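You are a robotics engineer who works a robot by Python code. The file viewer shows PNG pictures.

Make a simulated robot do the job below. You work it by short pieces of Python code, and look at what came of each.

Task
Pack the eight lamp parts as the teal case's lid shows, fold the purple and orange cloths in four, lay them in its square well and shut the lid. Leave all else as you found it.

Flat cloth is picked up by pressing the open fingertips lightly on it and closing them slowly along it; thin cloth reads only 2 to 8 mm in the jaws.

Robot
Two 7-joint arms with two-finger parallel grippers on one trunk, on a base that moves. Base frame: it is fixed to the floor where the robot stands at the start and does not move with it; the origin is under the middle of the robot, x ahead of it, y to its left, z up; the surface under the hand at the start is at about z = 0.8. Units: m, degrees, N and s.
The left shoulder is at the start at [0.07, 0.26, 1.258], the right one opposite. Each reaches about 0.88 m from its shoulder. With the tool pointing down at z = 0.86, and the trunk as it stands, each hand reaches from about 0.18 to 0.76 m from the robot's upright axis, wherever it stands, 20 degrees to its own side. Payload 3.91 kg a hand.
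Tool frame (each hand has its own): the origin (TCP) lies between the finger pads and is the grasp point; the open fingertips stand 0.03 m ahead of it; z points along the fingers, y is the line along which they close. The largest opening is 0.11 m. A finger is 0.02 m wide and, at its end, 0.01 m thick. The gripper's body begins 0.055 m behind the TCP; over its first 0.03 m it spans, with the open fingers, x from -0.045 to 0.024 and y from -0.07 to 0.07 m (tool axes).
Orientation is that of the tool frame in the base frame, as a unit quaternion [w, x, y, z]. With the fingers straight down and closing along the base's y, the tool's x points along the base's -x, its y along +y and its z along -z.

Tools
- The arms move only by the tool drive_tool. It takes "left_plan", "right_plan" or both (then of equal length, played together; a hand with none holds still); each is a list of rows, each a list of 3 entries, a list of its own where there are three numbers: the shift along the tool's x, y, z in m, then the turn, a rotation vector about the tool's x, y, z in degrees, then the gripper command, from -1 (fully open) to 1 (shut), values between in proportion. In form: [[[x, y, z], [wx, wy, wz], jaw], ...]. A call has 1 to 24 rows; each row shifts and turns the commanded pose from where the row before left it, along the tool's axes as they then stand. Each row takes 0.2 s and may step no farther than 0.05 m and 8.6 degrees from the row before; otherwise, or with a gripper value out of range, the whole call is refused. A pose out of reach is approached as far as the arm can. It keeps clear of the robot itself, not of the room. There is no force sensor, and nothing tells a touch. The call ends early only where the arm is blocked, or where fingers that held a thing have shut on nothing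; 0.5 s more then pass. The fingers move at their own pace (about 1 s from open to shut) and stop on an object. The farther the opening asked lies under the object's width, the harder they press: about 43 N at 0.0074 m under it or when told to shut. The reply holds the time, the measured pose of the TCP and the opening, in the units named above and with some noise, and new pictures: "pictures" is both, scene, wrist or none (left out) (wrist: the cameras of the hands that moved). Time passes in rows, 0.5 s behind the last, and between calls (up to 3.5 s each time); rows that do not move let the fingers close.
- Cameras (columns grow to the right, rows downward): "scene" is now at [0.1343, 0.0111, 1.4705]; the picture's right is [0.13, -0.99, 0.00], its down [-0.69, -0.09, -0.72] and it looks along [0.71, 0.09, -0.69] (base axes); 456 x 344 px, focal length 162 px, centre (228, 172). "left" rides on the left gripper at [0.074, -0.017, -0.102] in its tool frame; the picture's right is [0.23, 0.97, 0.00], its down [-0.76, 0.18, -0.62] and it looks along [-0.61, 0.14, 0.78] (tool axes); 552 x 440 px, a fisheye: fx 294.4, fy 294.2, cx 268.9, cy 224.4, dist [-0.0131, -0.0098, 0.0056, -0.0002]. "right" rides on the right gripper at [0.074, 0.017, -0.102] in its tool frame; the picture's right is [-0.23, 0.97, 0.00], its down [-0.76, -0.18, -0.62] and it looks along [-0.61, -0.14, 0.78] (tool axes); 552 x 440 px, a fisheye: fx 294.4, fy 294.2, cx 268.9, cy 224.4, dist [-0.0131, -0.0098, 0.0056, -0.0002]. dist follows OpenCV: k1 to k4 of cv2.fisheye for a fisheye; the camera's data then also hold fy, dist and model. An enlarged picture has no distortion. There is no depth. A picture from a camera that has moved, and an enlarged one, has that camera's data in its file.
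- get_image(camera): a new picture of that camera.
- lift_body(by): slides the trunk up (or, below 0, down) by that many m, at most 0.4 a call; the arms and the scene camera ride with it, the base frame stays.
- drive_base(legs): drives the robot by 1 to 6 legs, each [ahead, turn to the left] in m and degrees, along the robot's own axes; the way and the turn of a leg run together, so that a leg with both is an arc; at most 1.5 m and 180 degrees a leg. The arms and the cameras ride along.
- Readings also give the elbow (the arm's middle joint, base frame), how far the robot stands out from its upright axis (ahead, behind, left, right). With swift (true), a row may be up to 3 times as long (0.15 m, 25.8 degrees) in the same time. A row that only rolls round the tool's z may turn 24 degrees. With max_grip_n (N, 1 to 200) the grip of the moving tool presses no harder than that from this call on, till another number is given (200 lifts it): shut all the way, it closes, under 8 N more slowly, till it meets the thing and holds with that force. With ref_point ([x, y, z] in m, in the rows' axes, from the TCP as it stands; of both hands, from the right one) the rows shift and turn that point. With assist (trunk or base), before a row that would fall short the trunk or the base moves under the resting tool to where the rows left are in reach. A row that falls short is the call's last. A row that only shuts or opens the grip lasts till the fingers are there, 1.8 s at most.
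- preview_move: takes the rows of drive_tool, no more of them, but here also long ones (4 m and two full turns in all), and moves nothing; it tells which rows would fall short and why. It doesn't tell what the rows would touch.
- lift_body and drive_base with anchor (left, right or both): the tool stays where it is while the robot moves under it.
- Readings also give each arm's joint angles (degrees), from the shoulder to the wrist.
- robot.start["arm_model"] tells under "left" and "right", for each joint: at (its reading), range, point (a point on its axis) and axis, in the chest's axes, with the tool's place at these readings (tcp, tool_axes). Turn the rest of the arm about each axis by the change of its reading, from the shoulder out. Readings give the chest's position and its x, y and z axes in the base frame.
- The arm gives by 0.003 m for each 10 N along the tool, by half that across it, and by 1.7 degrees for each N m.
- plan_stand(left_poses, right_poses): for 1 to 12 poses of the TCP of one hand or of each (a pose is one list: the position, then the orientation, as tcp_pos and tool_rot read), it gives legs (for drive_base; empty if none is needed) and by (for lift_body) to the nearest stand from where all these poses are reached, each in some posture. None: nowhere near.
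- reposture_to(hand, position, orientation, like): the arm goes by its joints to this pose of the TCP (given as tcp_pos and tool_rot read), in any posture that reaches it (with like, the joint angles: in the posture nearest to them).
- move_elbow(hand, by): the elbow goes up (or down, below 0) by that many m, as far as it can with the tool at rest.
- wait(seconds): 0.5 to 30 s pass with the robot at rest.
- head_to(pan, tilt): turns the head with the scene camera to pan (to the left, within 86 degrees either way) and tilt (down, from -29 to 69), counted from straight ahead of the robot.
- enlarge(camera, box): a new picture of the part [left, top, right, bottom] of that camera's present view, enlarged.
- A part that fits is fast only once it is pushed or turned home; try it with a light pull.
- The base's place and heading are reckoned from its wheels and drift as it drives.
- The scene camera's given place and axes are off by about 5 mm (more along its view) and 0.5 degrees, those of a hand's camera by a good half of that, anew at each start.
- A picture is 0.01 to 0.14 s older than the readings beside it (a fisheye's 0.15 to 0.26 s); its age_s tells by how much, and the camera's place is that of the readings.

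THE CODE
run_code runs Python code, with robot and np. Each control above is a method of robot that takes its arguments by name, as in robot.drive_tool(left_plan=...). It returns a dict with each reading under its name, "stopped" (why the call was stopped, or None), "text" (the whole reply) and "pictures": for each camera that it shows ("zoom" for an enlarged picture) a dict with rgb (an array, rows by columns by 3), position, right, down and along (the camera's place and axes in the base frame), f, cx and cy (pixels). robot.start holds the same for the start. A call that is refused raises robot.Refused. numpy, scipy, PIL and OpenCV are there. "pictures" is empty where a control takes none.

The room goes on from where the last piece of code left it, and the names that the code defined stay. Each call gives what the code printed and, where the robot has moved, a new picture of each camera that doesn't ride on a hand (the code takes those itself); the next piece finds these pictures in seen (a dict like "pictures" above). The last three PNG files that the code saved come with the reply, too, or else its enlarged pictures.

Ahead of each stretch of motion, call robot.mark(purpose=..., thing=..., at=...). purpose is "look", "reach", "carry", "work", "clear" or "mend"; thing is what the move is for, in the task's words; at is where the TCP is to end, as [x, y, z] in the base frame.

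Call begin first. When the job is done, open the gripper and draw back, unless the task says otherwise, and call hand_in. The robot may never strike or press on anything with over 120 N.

Request:
begin()

```text
The code runs in /workdir/runs/start0.
t: 0.0
left_tcp_pos: [0.5734, 0.2682, 1.1181]
left_tool_rot: [0.0, 0.0, 1.0, 0.0]
left_grip_width: 0.11
left_joint angles: [121.5, 26.8, -123.6, 89.9, -71.9, 27.9, 149.2]
left_elbow: [0.377, 0.408, 1.426]
right_tcp_pos: [0.5982, -0.2572, 1.2026]
right_tool_rot: [-0.001, 0.0, 1.0, 0.0]
right_grip_width: 0.11
right_joint angles: [129.5, 18.2, -130.5, 76.4, -74.5, 42.1, 140.5]
right_elbow: [0.366, -0.356, 1.476]
trunk travel left (down, up): [-0.768, 0.172]
robot x, y, heading: [0.003, -0.0018, 0.0]
stands out: [0.65, 0.28, 0.49, 0.44]
chest position: [0.0003, 0.0, 1.2579]
chest axes: [[1.0, 0.0, -0.0002], [0.0, 1.0, 0.0], [0.0002, 0.0, 1.0]]
head pan, tilt: [7.5, 43.9]
at 0 s; pictures: scene
```

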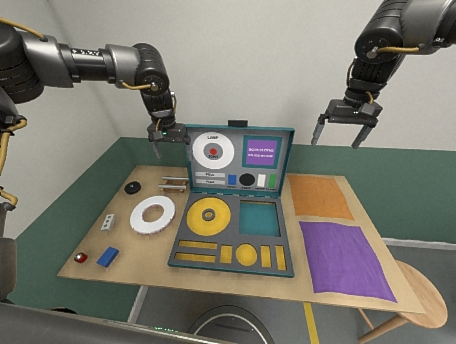

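```python
from PIL import Image
import cv2
print(robot.start.keys())
print(robot.start['text'] if 'text' in robot.start else '')
def save(p,name,scale=1):
    im=Image.fromarray(p['rgb'])
    if scale!=1: im=im.resize((int(im.width*scale),int(im.height*scale)),Image.LANCZOS)
    im.save(name)
Z={}
for n,b in dict(lid=[180,115,300,205],tray=[160,185,300,290],parts=[55,165,195,280]).items():
    r=robot.enlarge(camera='scene',box=b)
    Z[n]=r['pictures']['zoom']
    print(n,Z[n]['rgb'].shape,{k:v for k,v in Z[n].items() if k!='rgb'})
    save(Z[n],n+'.png')
print(robot.start['arm_model'])
```

```text
dict_keys(['stopped', 'text', 't', 'left_tcp_pos', 'left_tool_rot', 'left_grip_width', 'left_joint angles', 'left_elbow', 'right_tcp_pos', 'right_tool_rot', 'right_grip_width', 'right_joint angles', 'right_elbow', 'trunk travel left (down, up)', 'robot x, y, heading', 'stands out', 'chest position', 'chest axes', 'head pan, tilt', 'pictures', 'arm_model'])
t: 0.0
left_tcp_pos: [0.5734, 0.2682, 1.1181]
left_tool_rot: [0.0, 0.0, 1.0, 0.0]
left_grip_width: 0.11
left_joint angles: [121.5, 26.8, -123.6, 89.9, -71.9, 27.9, 149.2]
left_elbow: [0.377, 0.408, 1.426]
right_tcp_pos: [0.5982, -0.2572, 1.2026]
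right_tool_rot: [-0.001, 0.0, 1.0, 0.0]
right_grip_width: 0.11
right_joint angles: [129.5, 18.2, -130.5, 76.4, -74.5, 42.1, 140.5]
right_elbow: [0.366, -0.356, 1.476]
trunk travel left (down, up): [-0.768, 0.172]
robot x, y, heading: [0.003, -0.0018, 0.0]
stands out: [0.65, 0.28, 0.49, 0.44]
chest position: [0.0003, 0.0, 1.2579]
chest axes: [[1.0, 0.0, -0.0002], [0.0, 1.0, 0.0], [0.0002, 0.0, 1.0]]
head pan, tilt: [7.5, 43.9]
lid (344, 456, 3) {'position': array([0.1343, 0.0111, 1.4705]), 'right': array([ 0.1299, -0.9915,  0.    ]), 'down': array([-0.6878, -0.0901, -0.7202]), 'along': array([ 0.7141,  0.0936, -0.6937]), 'f': 616.7, 'cx': 182.4, 'cy': 217.6, 'age_s': 0.118}
tray (344, 456, 3) {'position': array([0.1343, 0.0111, 1.4705]), 'right': array([ 0.1299, -0.9915,  0.    ]), 'down': array([-0.6878, -0.0901, -0.7202]), 'along': array([ 0.7141,  0.0936, -0.6937]), 'f': 528.6, 'cx': 221.5, 'cy': -41.3, 'age_s': 0.118}
parts (344, 456, 3) {'position': array([0.1343, 0.0111, 1.4705]), 'right': array([ 0.1299, -0.9915,  0.    ]), 'down': array([-0.6878, -0.0901, -0.7202]), 'along': array([ 0.7141,  0.0936, -0.6937]), 'f': 485.5, 'cx': 536.1, 'cy': 20.9, 'age_s': 0.118}
{'left': {'at': [121.53, 26.84, -123.58, 89.9, -71.95, 27.86, 149.2], 'range': [[-66.0, 170.0], [-23.0, 147.0], [-147.0, 147.0], [2.0, 144.0], [-84.0, 84.0], [-115.0, 115.0], [-172.0, 172.0]], 'point': [[0.0697, 0.1878, 0.0001], [0.0697, 0.2601, 0.0001], [0.156, 0.3114, 0.0531], [0.3764, 0.4079, 0.1682], [0.5418, 0.2496, 0.1191], [0.5729, 0.2682, 0.0506], [0.5729, 0.2681, -0.0044]], 'axis': [[0.0, -1.0, 0.0], [-0.5231, 0.0, 0.8523], [-0.7605, -0.4514, -0.4668], [0.223, 0.4936, -0.8406], [-0.7594, -0.4527, -0.4673], [-0.512, 0.859, -0.0001], [-0.0001, 0.0001, 1.0]], 'slides': [False, False, False, False, False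, False, False], 'tcp': [0.5729, 0.2681, -0.1394], 'tool_axes': [[-1.0, 0.0001, -0.0001], [0.0001, 1.0, -0.0001], [0.0001, -0.0001, -1.0]]}, 'right': {'at': [129.49, 18.15, -130.5, 76.41, -74.49, 42.12, 140.48], 'range': [[-66.0, 170.0], [-23.0, 147.0], [-147.0, 147.0], [2.0, 144.0], [-84.0, 84.0], [-115.0, 115.0], [-172.0, 172.0]], 'point': [[0.0697, -0.1878, 0.0001], [0.0697, -0.2602, 0.0001], [0.1529, -0.2955, 0.0687], [0.3656, -0.3556, 0.218], [0.5578, -0.2243, 0.1926], [0.5978, -0.2574, 0.1351], [0.5978, -0.2573, 0.0801]], 'axis': [[0.0, -1.0, 0.0], [0.6361, 0.0, -0.7716], [0.7332, -0.3115, 0.6045], [-0.3276, 0.6172, 0.7154], [0.5727, -0.4726, 0.6699], [0.6365, 0.7713, -0.0001], [-0.0009, 0.0006, -1.0]], 'slides': [False, False, False, False, False, False, False], 'tcp': [0.5977, -0.2572, -0.0549], 'tool_axes': [[-1.0, 0.0002, 0.0009], [0.0002, 1.0, 0.0006], [-0.0009, 0.0006, -1.0]]}}
at 0 s; pictures: lid.png, tray.png, parts.png
```

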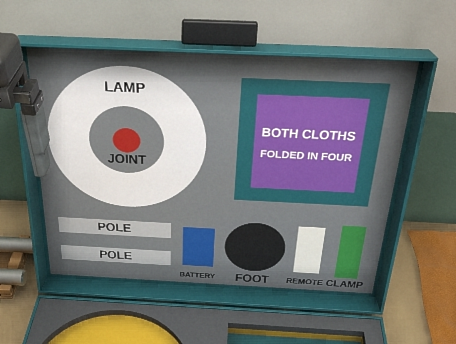

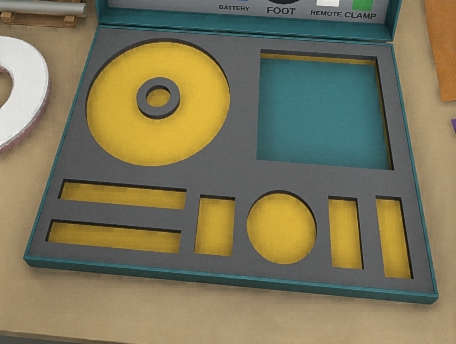

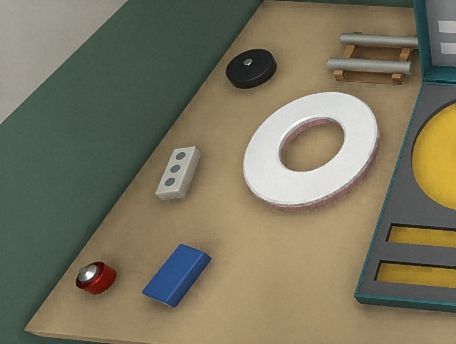

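```python
def zoom(b,name=None,cam='scene',scale=2):
    r=robot.enlarge(camera=cam,box=b)
    p=r['pictures']['zoom']
    if name: 
        Z[name]=p; save(p,name+'.png',scale)
    return p
S0=robot.get_image(camera='scene')['pictures']['scene']
save(S0,'s0.png',3)
zoom([115,155,195,215],'z1')
zoom([270,160,456,330],'z2')
```

```text
at 0 s; pictures: s0.png, z1.png, z2.png
```

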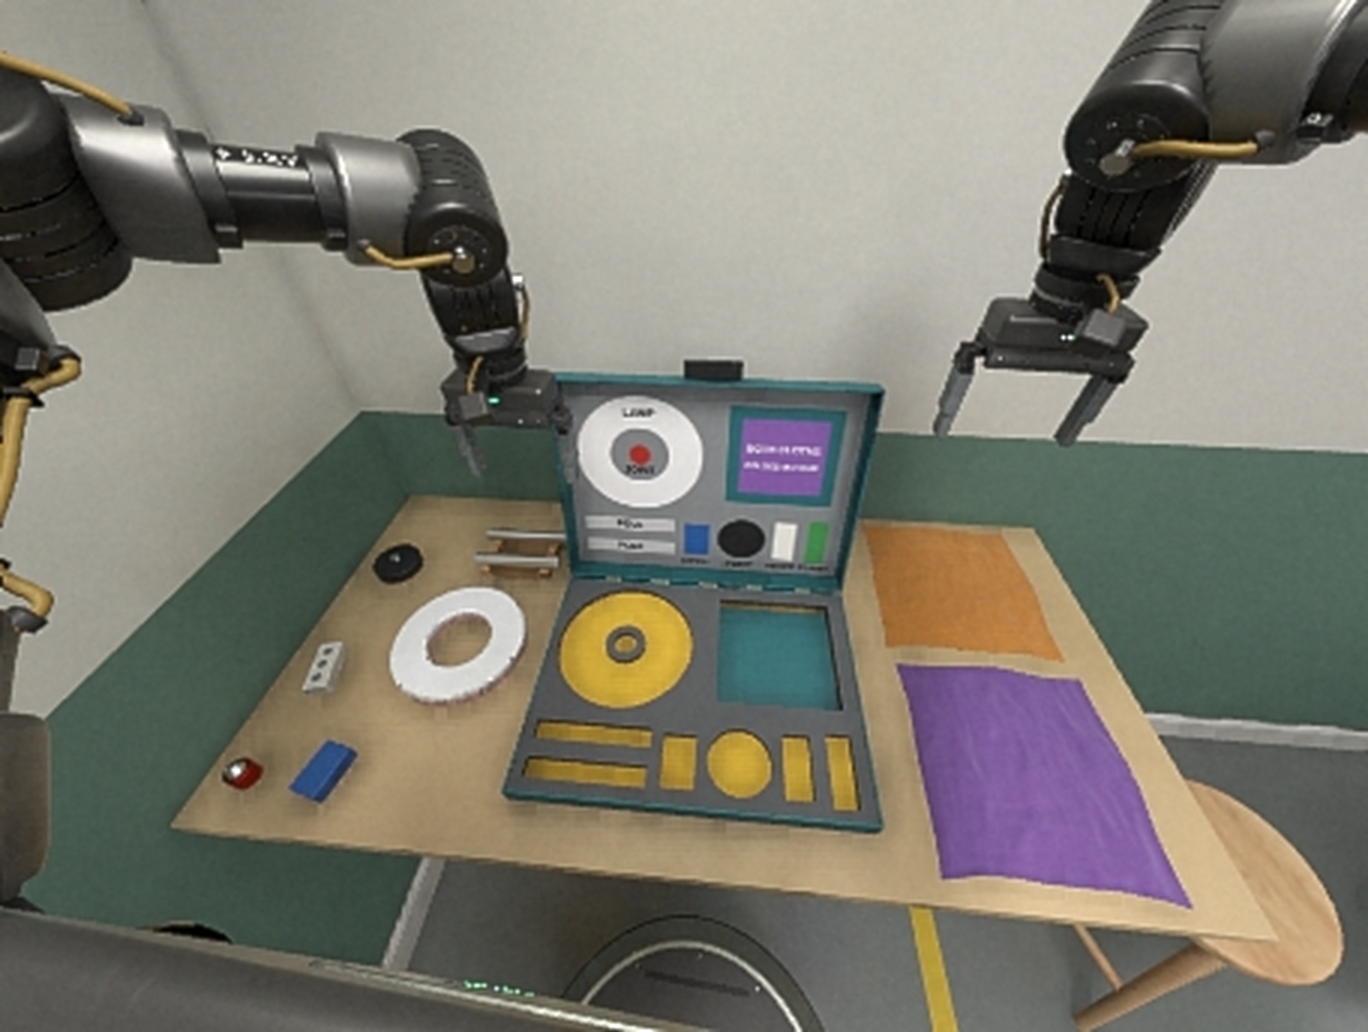

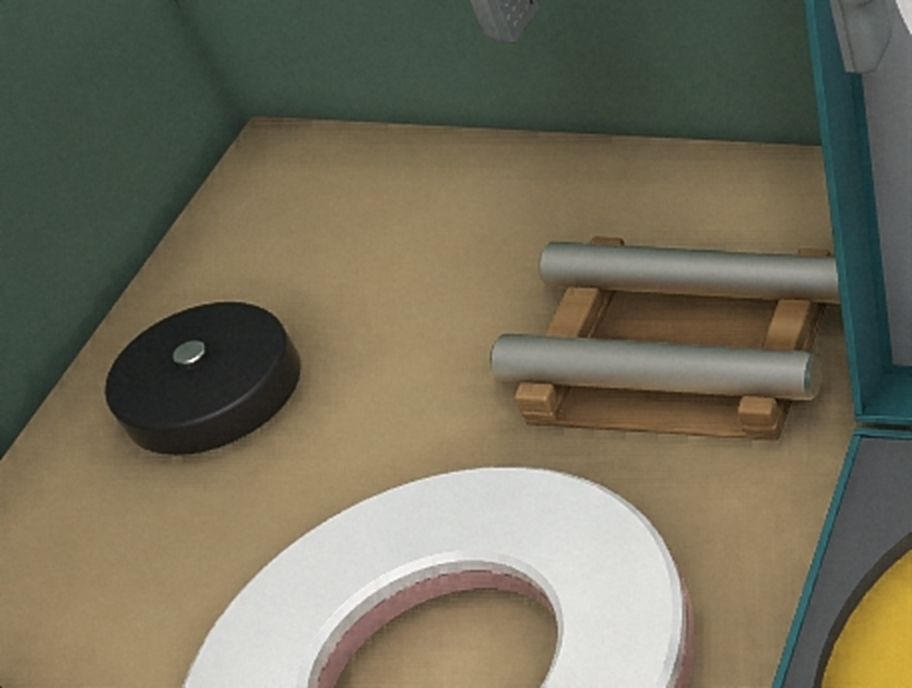

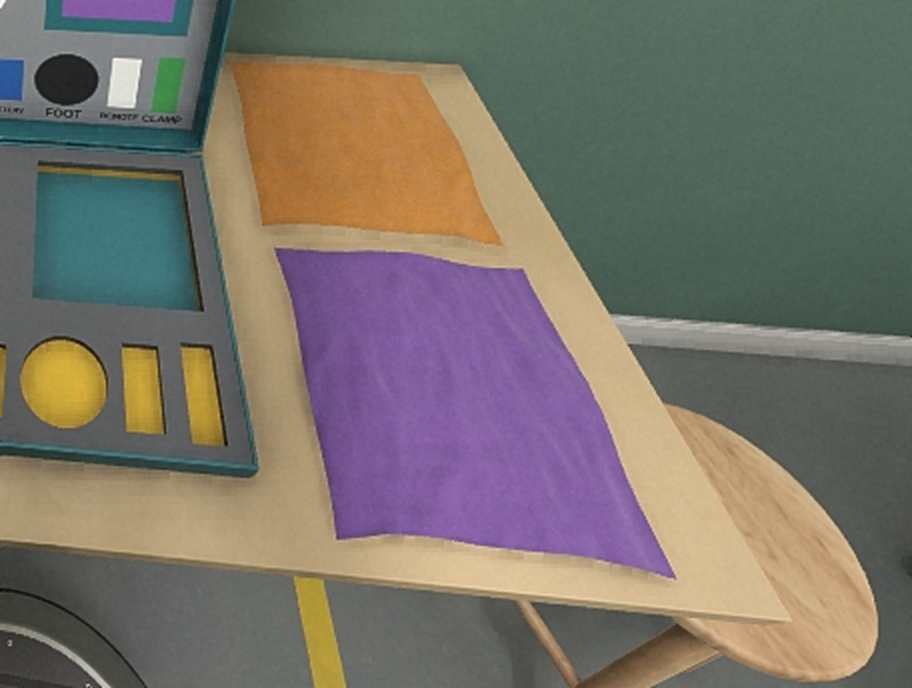

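```python
L0=robot.get_image(camera='left')['pictures']['left']
R0=robot.get_image(camera='right')['pictures']['right']
save(L0,'l0.png',2);save(R0,'r0.png',2)
print({k:v for k,v in L0.items() if k!='rgb'})
print({k:v for k,v in R0.items() if k!='rgb'})
```

```text
{'position': array([0.5005, 0.2515, 1.2206]), 'right': array([-0.2277,  0.9738, -0.001 ]), 'down': array([0.7603, 0.1784, 0.6247]), 'along': array([ 0.6084,  0.1415, -0.7809]), 'f': 294.4, 'cx': 268.9, 'cy': 224.4, 'fy': 294.2, 'dist': array([-0.0131, -0.0098,  0.0056, -0.0002]), 'model': 'fisheye', 'age_s': 0.208}
{'position': array([ 0.5248, -0.2396,  1.3057]), 'right': array([2.272e-01, 9.739e-01, 7.000e-04]), 'down': array([ 0.7609, -0.178 ,  0.6239]), 'along': array([ 0.6077, -0.1411, -0.7815]), 'f': 294.4, 'cx': 268.9, 'cy': 224.4, 'fy': 294.2, 'dist': array([-0.0131, -0.0098,  0.0056, -0.0002]), 'model': 'fisheye', 'age_s': 0.184}
at 0 s; pictures: l0.png, r0.png
```

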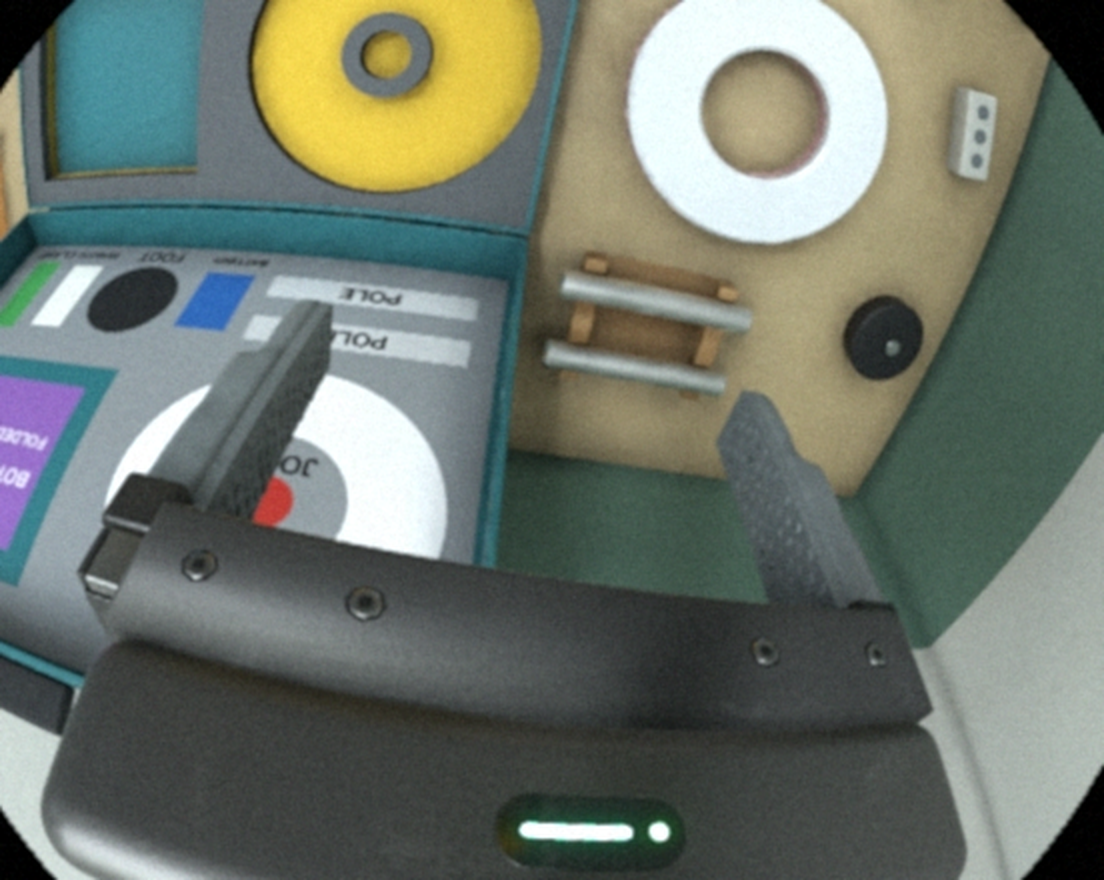

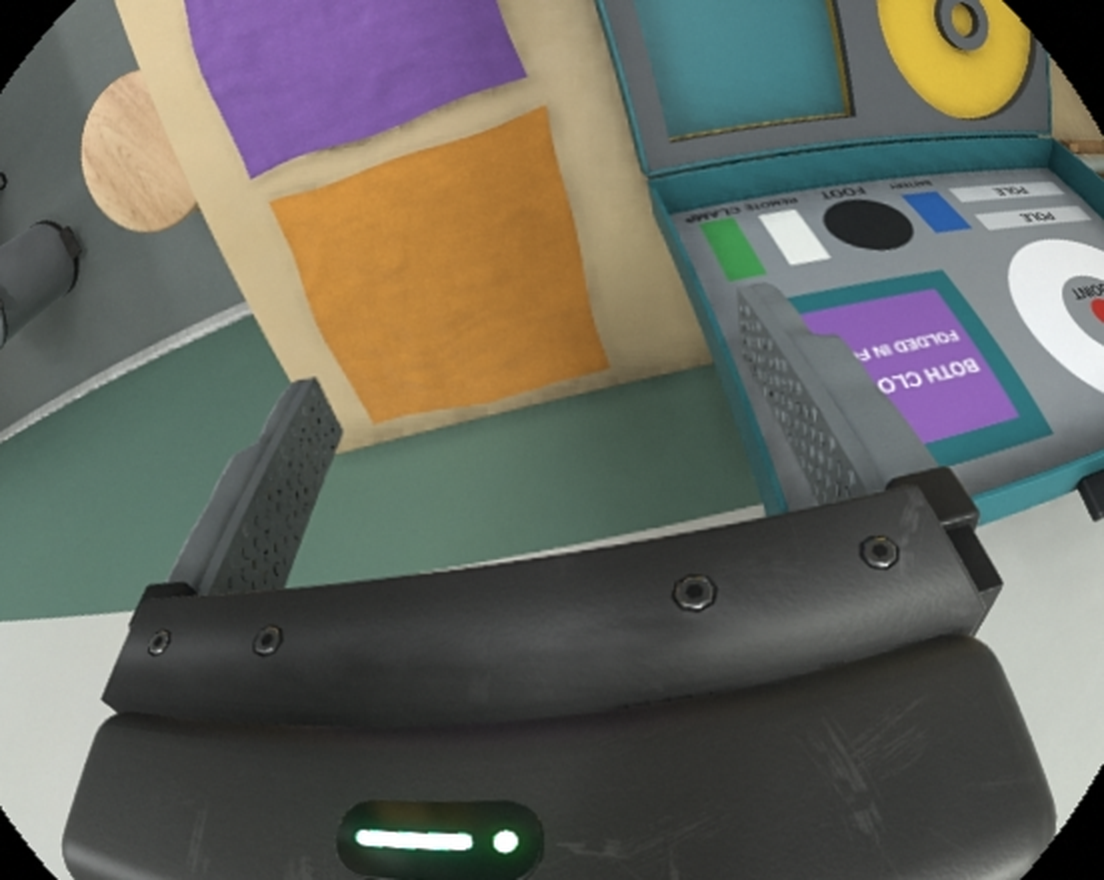

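```python
from scipy.spatial.transform import Rotation as Rot
from scipy.optimize import least_squares
def basis(p): 
    M=np.array([p['right'],p['down'],p['along']],float)
    u,s,vt=np.linalg.svd(M); return u@vt
def ray(p,u,v):
    if p.get('model')=='fisheye':
        x=(u-p['cx'])/p['f']; y=(v-p['cy'])/p['fy']; td=np.hypot(x,y); th=td; k=p['dist']
        for _ in range(20): th=td/(1+k[0]*th**2+k[1]*th**4+k[2]*th**6+k[3]*th**8)
        d=np.array([np.sin(th)*x/max(td,1e-9),np.sin(th)*y/max(td,1e-9),np.cos(th)])
    else:
        d=np.array([(u-p['cx'])/p['f'],(v-p['cy'])/p['f'],1.]); d/=np.linalg.norm(d)
    return np.array(p['position'],float), basis(p).T@d
def onz(p,u,v,z):
    o,d=ray(p,u,v); return o+d*(z-o[2])/d[2]
def proj(p,X):
    X=np.atleast_2d(X); c=(X-np.array(p['position']))@basis(p).T
    if p.get('model')=='fisheye':
        r=np.hypot(c[:,0],c[:,1]); th=np.arctan2(r,c[:,2]); k=p['dist']
        td=th*(1+k[0]*th**2+k[1]*th**4+k[2]*th**6+k[3]*th**8)
        return np.c_[p['cx']+p['f']*td*c[:,0]/np.maximum(r,1e-9),p['cy']+p['fy']*td*c[:,1]/np.maximum(r,1e-9)]
    return np.c_[p['cx']+p['f']*c[:,0]/c[:,2],p['cy']+p['f']*c[:,1]/c[:,2]]
def tri(*obs):
    A=np.zeros((3,3));b=np.zeros(3);rs=[]
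    for p,u,v in obs:
        o,d=ray(p,u,v);P=np.eye(3)-np.outer(d,d);A+=P;b+=P@o;rs.append((o,d))
    X=np.linalg.solve(A,b)
    return X,[float(np.linalg.norm(np.cross(X-o,d))) for o,d in rs]
def ortho(p,z,x0,x1,y0,y1,res=0.001,name=None,grid=0.05):
    # top view: up = +x, left=+y
    xs=np.arange(x1,x0,-res); ys=np.arange(y1,y0,-res)
    XX,YY=np.meshgrid(xs,ys,indexing='ij')
    uv=proj(p,np.c_[XX.ravel(),YY.ravel(),np.full(XX.size,z)]).astype(np.float32).reshape(len(xs),len(ys),2)
    im=cv2.remap(np.ascontiguousarray(p['rgb']),uv[...,0],uv[...,1],cv2.INTER_CUBIC)
    raw=im.copy()
    if name:
        if grid:
            ov=im.copy()
            for x in np.arange(np.ceil(x0/grid)*grid,x1,grid):
                r=int(round((x1-x)/res)); cv2.line(ov,(0,r),(im.shape[1],r),(0,255,255),1)
            for y in np.arange(np.ceil(y0/grid)*grid,y1,grid):
                c=int(round((y1-y)/res)); cv2.line(ov,(c,0),(c,im.shape[0]),(0,255,255),1)
            im=cv2.addWeighted(im,0.7,ov,0.3,0)
            for x in np.arange(np.ceil(x0/grid)*grid,x1,grid):
                r=int(round((x1-x)/res)); cv2.putText(im,'%.2f'%x,(2,r-2),0,0.4,(255,0,0),1)
            for y in np.arange(np.ceil(y0/grid)*grid,y1,grid):
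                c=int(round((y1-y)/res)); cv2.putText(im,'%.2f'%y,(c+2,12),0,0.4,(255,0,0),1)
        Image.fromarray(im).save(name+'.png')
    return raw
np.set_printoptions(precision=4,suppress=True)
ortho(S0,0.8,0.2,1.05,-0.65,0.7,name='o0')
ortho(L0,0.8,0.4,1.05,-0.15,0.7,name='o1')
ortho(R0,0.8,0.4,1.05,-0.65,0.2,name='o2')
```

```text
at 0 s; pictures: o0.png, o1.png, o2.png
```

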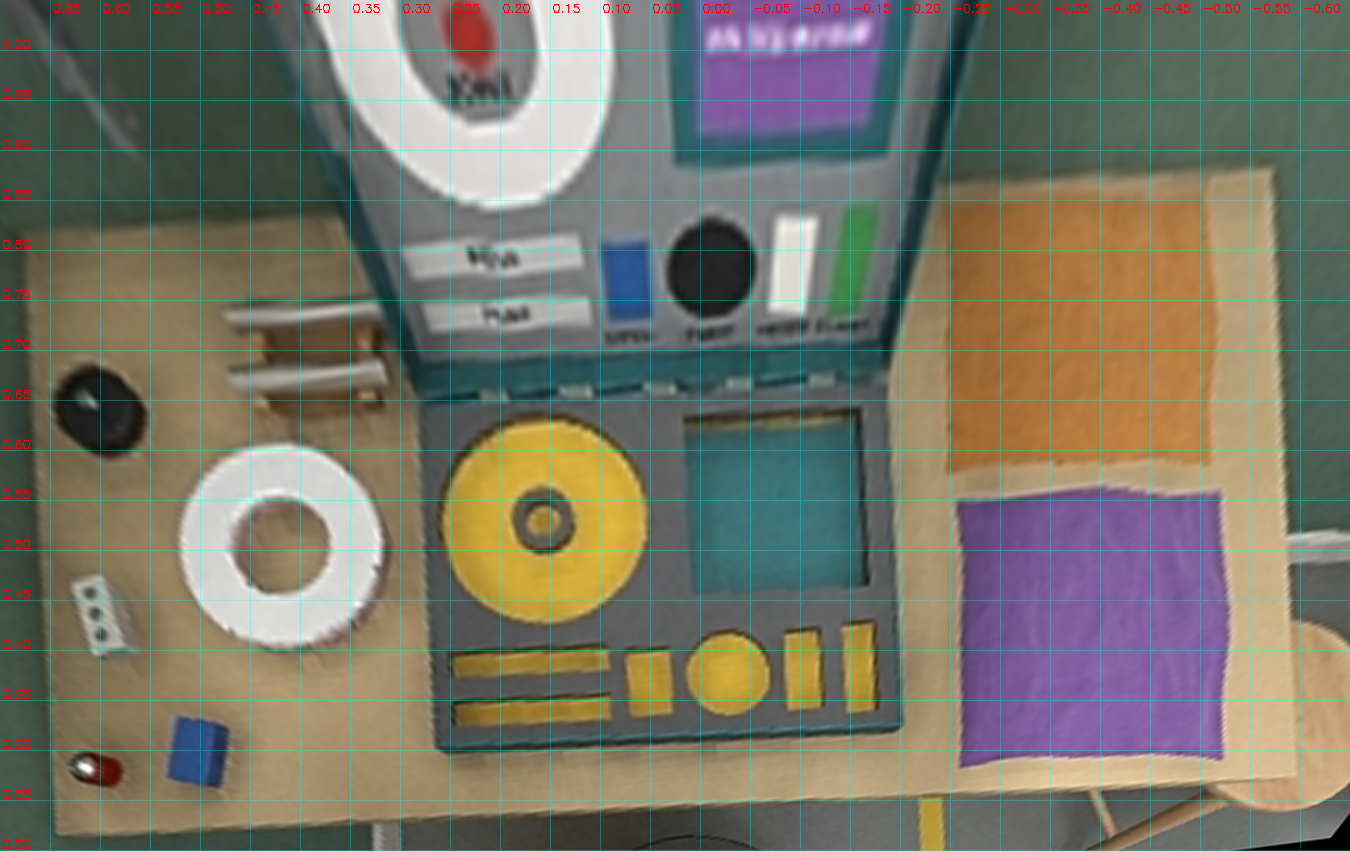

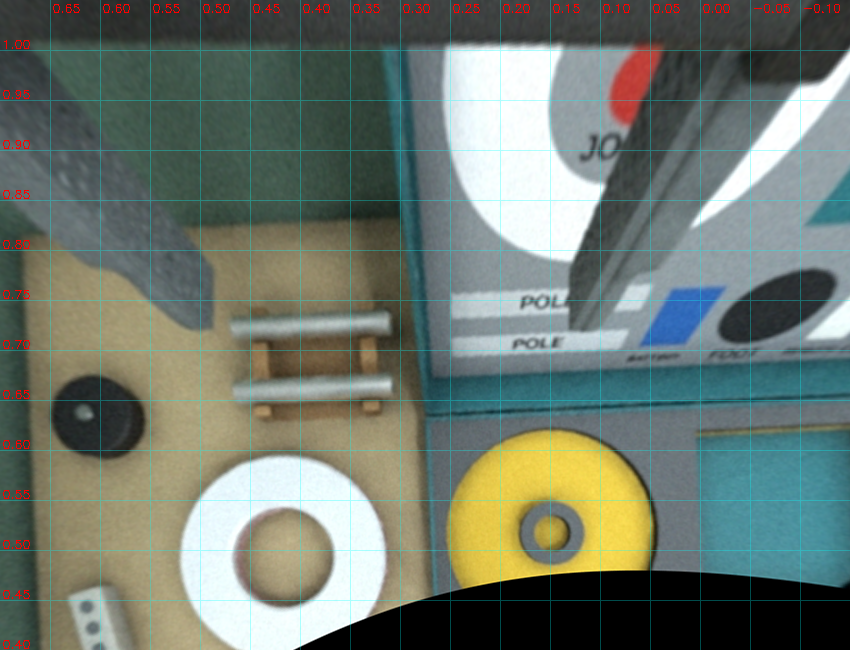

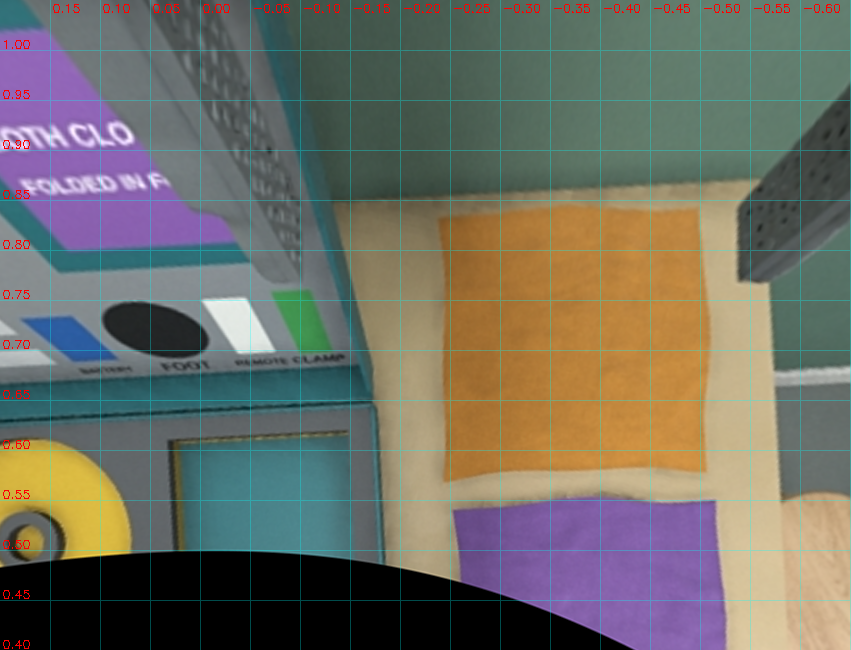

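```python
zoom([0,0,200,200],'z1',cam='right')
zoom([230,30,430,260],'z2',cam='right')
zoom([200,80,400,270],'z3',cam='left')
print(onz(S0,1250/3,728/3,0.04), onz(S0,410/3,910/3,0.04))
```

```text
[ 0.9376 -1.5485  0.04  ] [0.2289 0.6595 0.04  ]
at 0 s; pictures: z1.png, z2.png, z3.png
```

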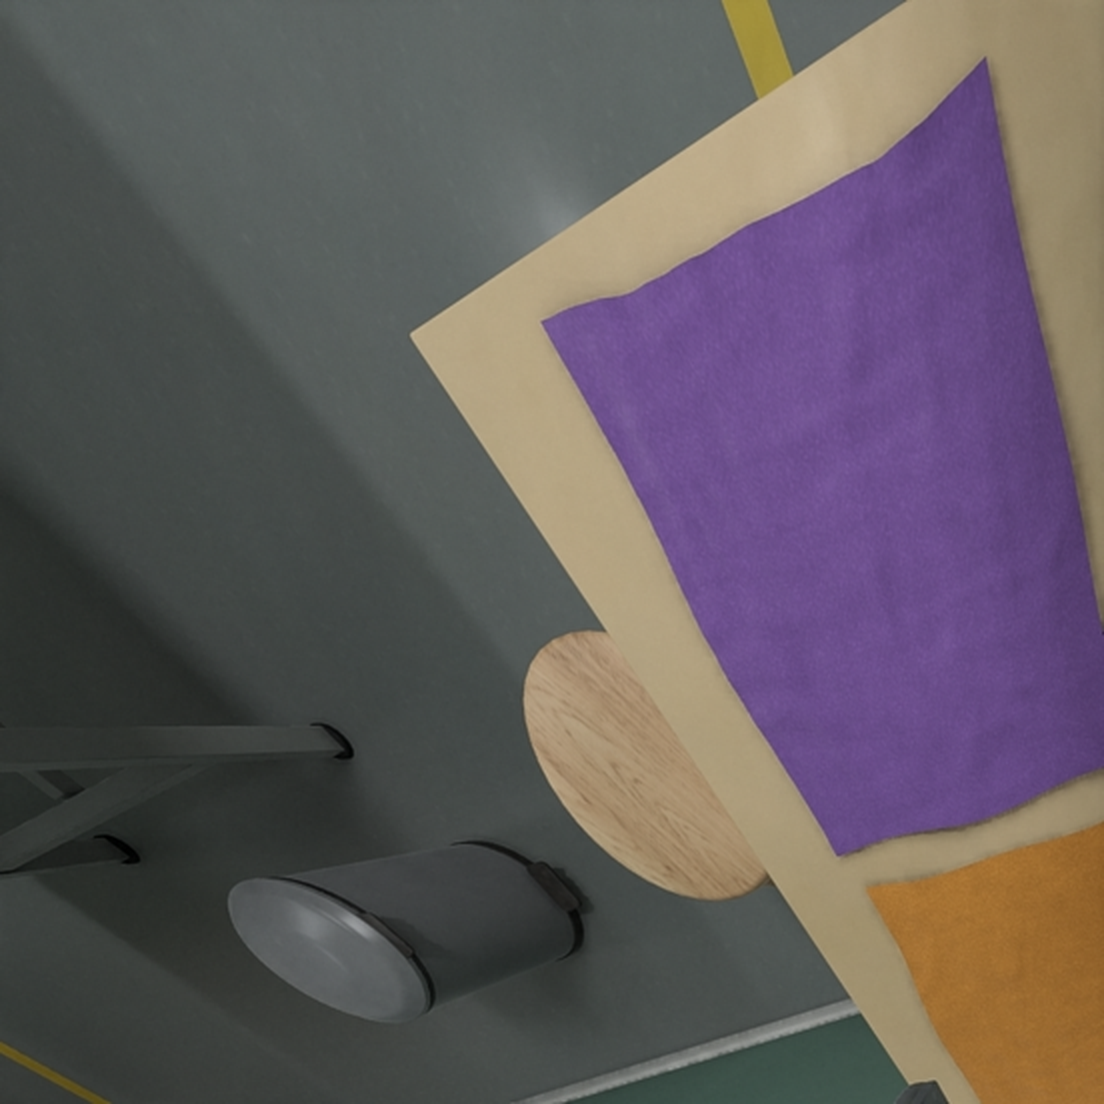

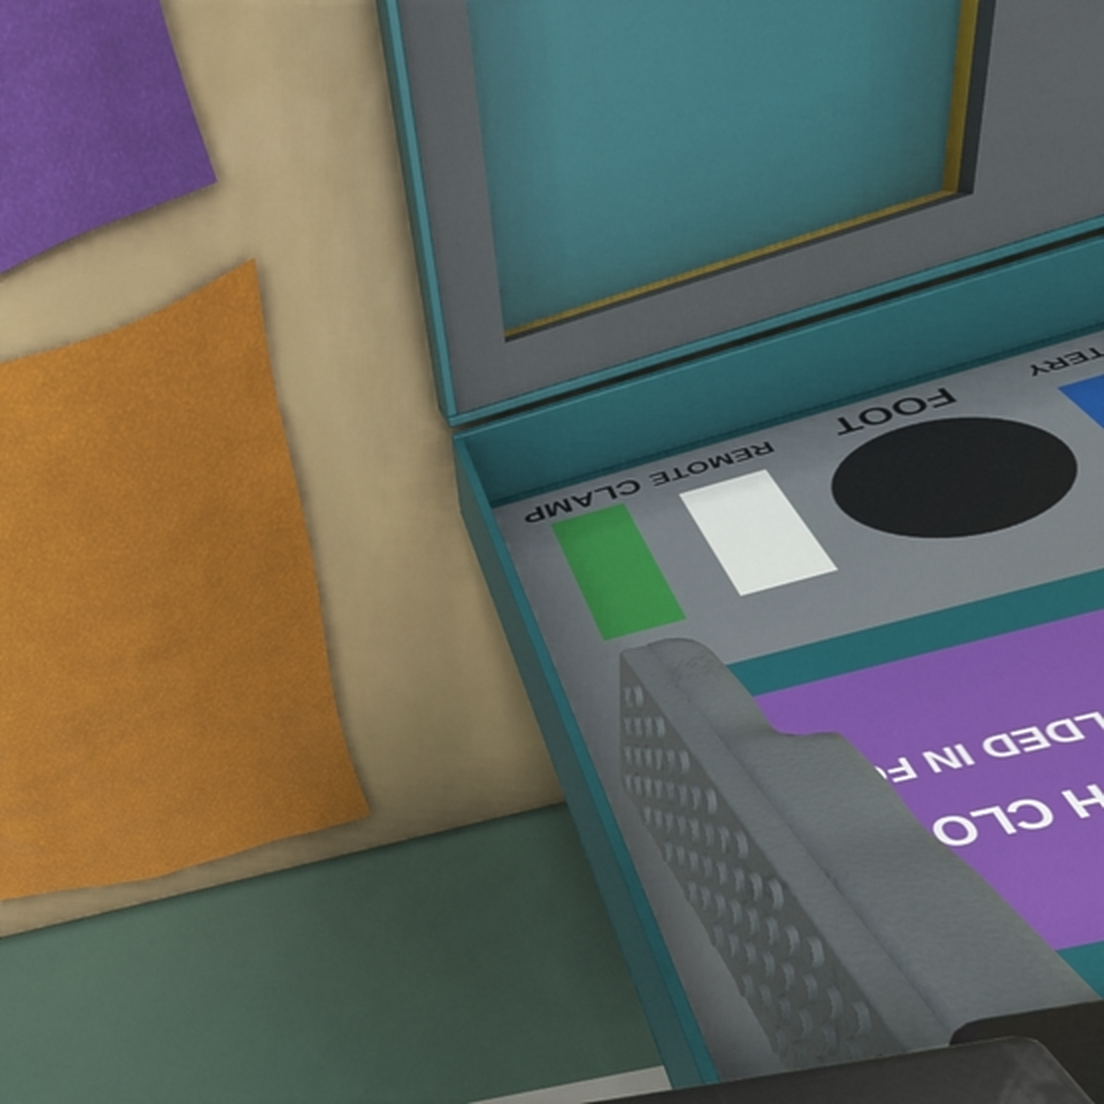

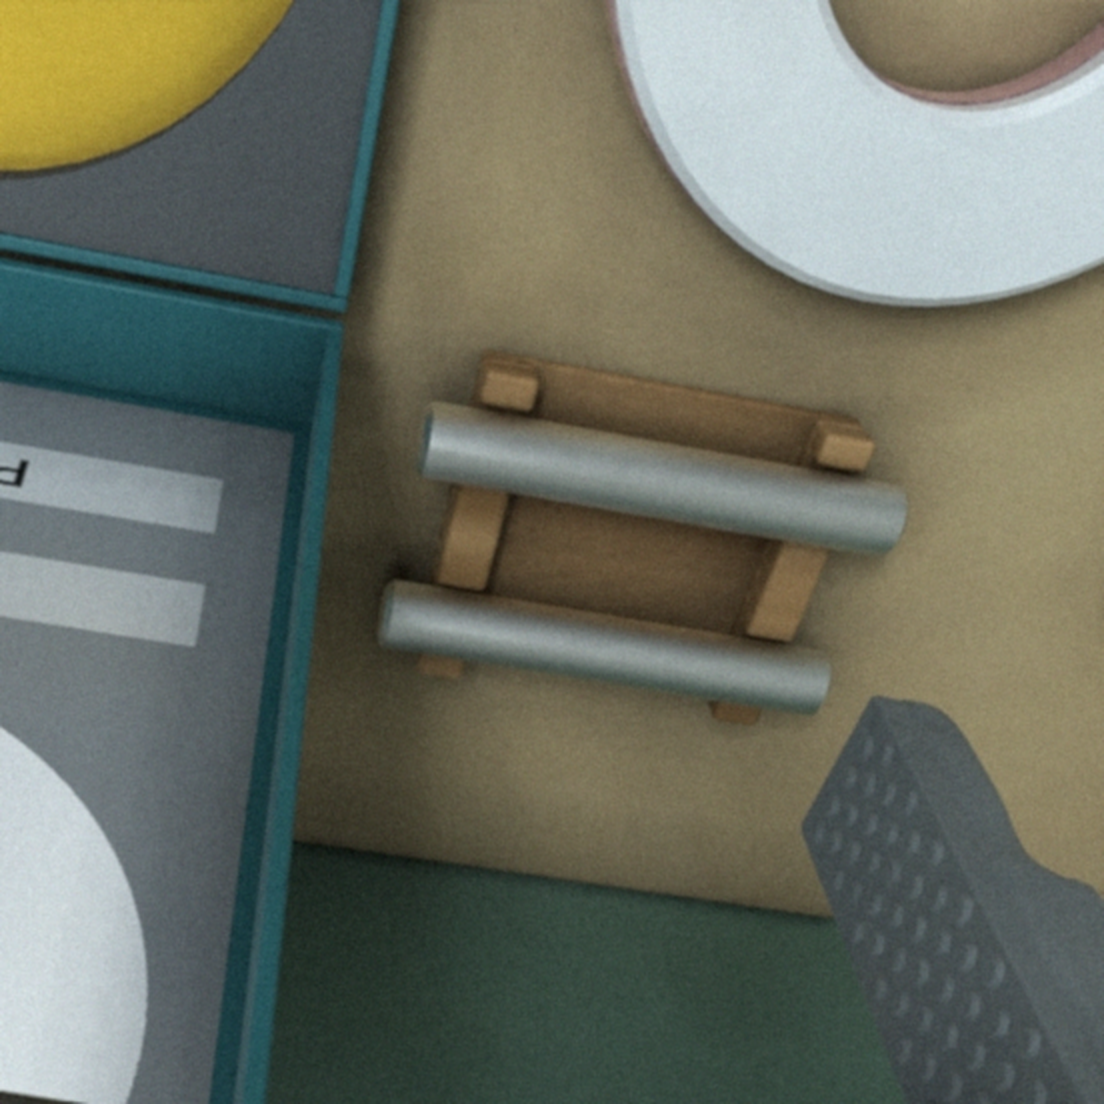

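```python
zoom([62,235,130,281],'s_bj')
zoom([90,200,150,245],'s_rem')
zoom([122,185,186,240],'s_lamp')
```

```text
at 0 s; pictures: s_bj.png, s_rem.png, s_lamp.png
```

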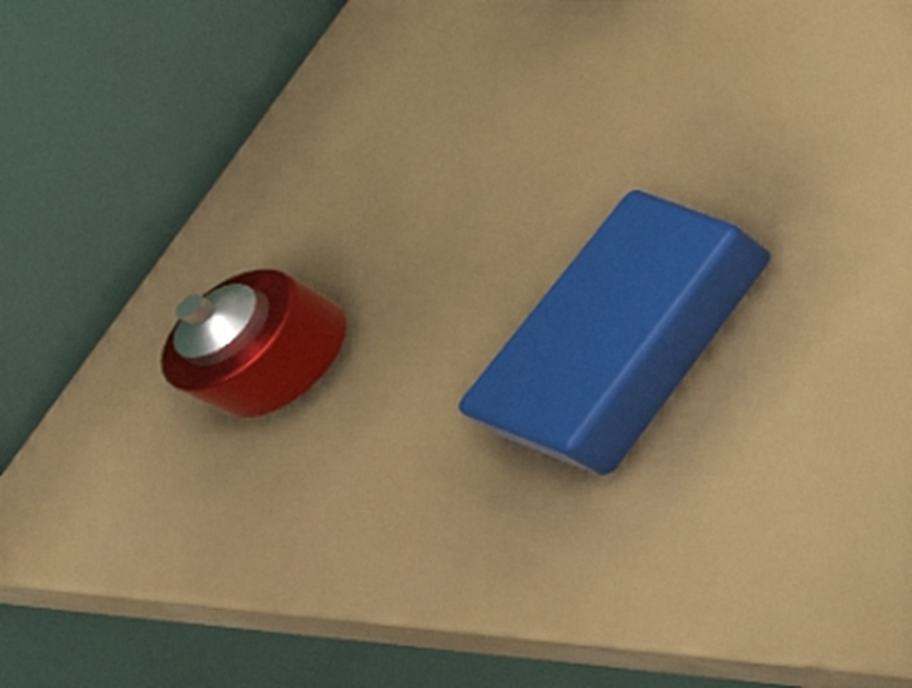

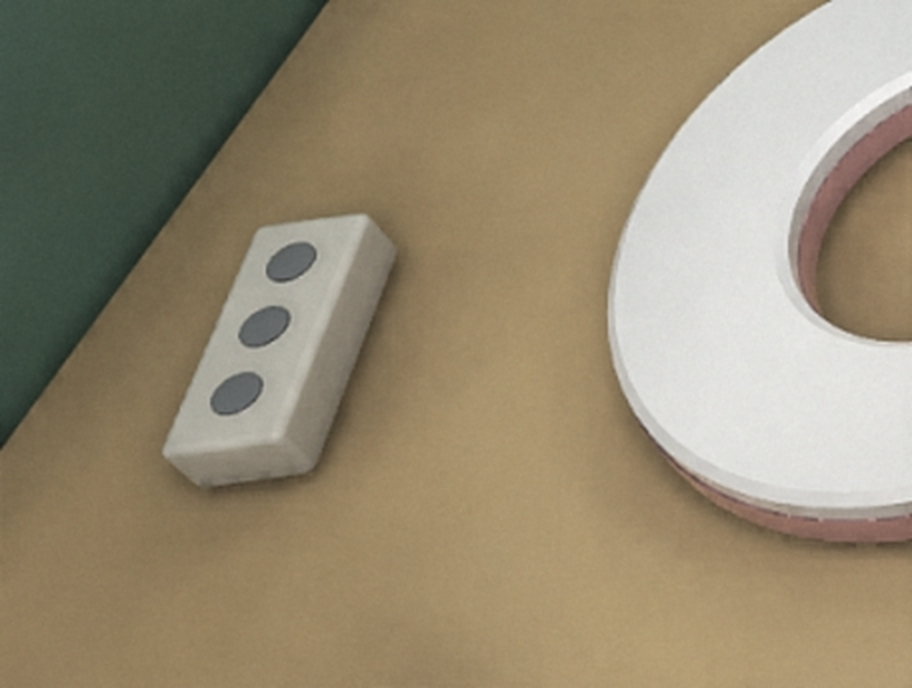

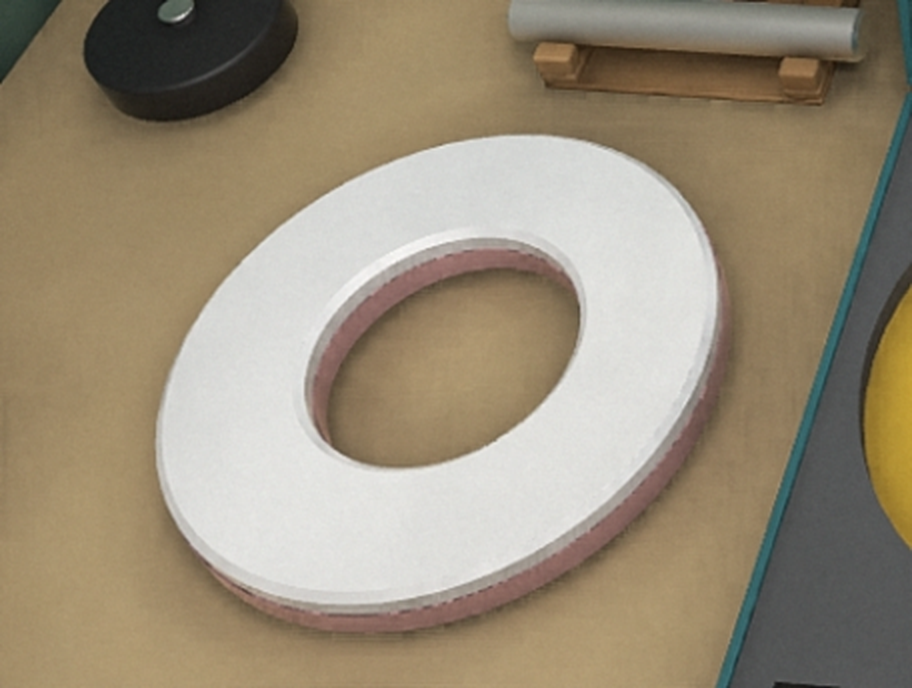

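```python
zoom([300,0,460,130],'l_lamp',cam='left',scale=1.5)
zoom([400,20,530,200],'l_foot',cam='left',scale=1.5)
zoom([110,0,300,130],'l_well',cam='left',scale=1.5)
for k in ['l_lamp','l_foot','l_well']: print(Z[k]['rgb'].shape,{a:b for a,b in Z[k].items() if a!='rgb'})
```

```text
(552, 552, 3) {'position': array([0.5005, 0.2515, 1.2206]), 'right': array([-0.2277,  0.9738, -0.001 ]), 'down': array([0.7603, 0.1784, 0.6247]), 'along': array([ 0.6084,  0.1415, -0.7809]), 'f': 583.9, 'cx': -64.4, 'cy': 735.4, 'age_s': 0.208}
(552, 552, 3) {'position': array([0.5005, 0.2515, 1.2206]), 'right': array([-0.2277,  0.9738, -0.001 ]), 'down': array([0.7603, 0.1784, 0.6247]), 'along': array([ 0.6084,  0.1415, -0.7809]), 'f': 268.6, 'cx': -24.2, 'cy': 575.8, 'age_s': 0.208}
(552, 552, 3) {'position': array([0.5005, 0.2515, 1.2206]), 'right': array([-0.2277,  0.9738, -0.001 ]), 'down': array([0.7603, 0.1784, 0.6247]), 'along': array([ 0.6084,  0.1415, -0.7809]), 'f': 586.1, 'cx': 472.4, 'cy': 707.7, 'age_s': 0.208}
at 0 s; pictures: l_lamp.png, l_foot.png, l_well.png
```

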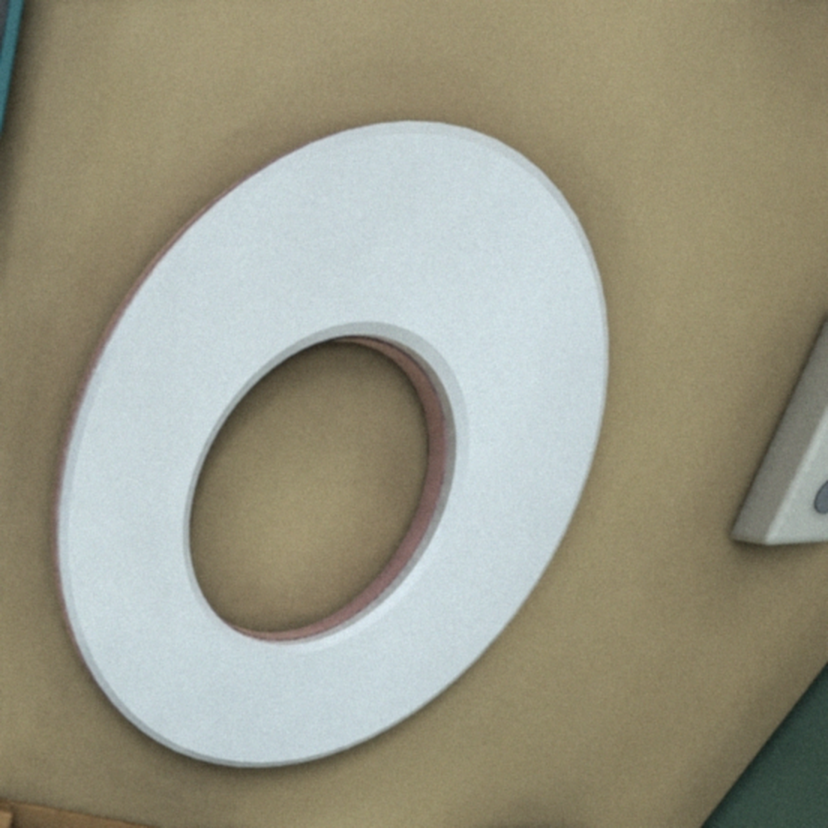

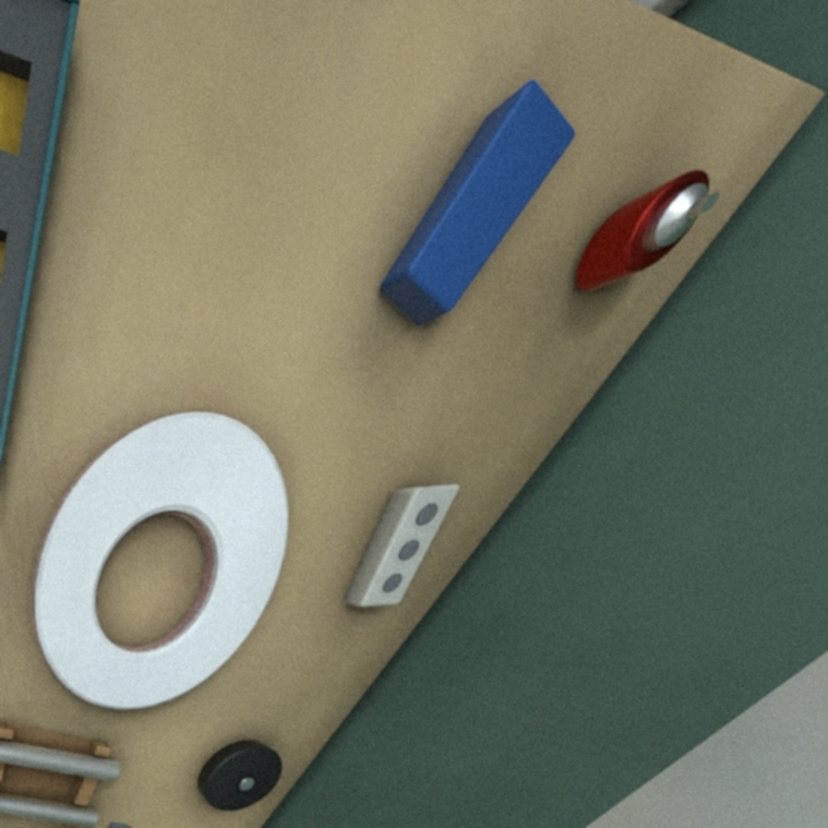

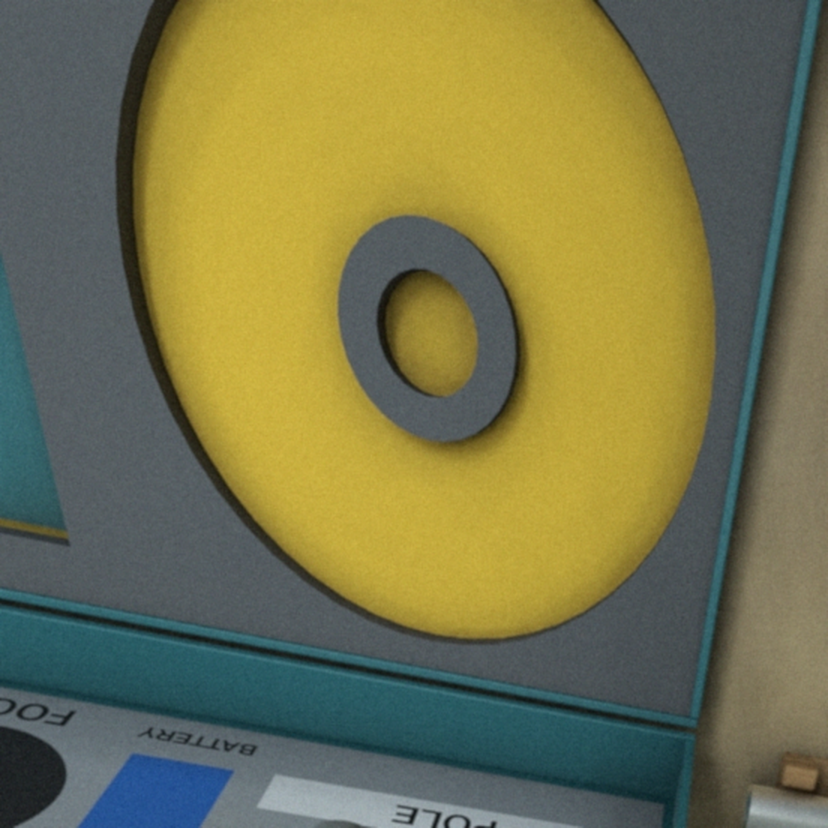

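```python
zoom([300,85,390,153],'s_gr')
zoom([130,105,210,165],'s_gl')
def qR(q): return Rot.from_quat([q[1],q[2],q[3],q[0]]).as_matrix()
st=robot.start
for nm,h in (('s_gr','right'),('s_gl','left')):
    P=np.array(st[h+'_tcp_pos']);R=qR(st[h+'_tool_rot'])
    pts=[P+R@np.array([x,y,0.03]) for y in(-0.055,0.055) for x in(-0.01,0.01)]
    print(h,proj(Z[nm],np.array(pts))*2)
zoom([100,130,200,230],'l_f1',cam='left',scale=1.5)
P=np.array(st['left_tcp_pos']);R=qR(st['left_tool_rot'])
print(proj(Z['l_f1'],np.array([P+R@np.array([x,y,0.03]) for y in(-0.055,-0.065) for x in(-0.01,0.01)]))*1.5)
```

```text
right [[491.009  617.9486]
 [517.3335 655.4887]
 [126.057  592.0938]
 [141.6264 628.153 ]]
left [[682.7668 607.6591]
 [664.1219 646.9298]
 [362.0203 580.4946]
 [336.0712 618.4469]]
[[567.3889 414.9097]
 [566.8583 175.7254]
 [436.391  388.9278]
 [424.0389 144.8915]]
at 0 s; pictures: s_gr.png, s_gl.png, l_f1.png
```

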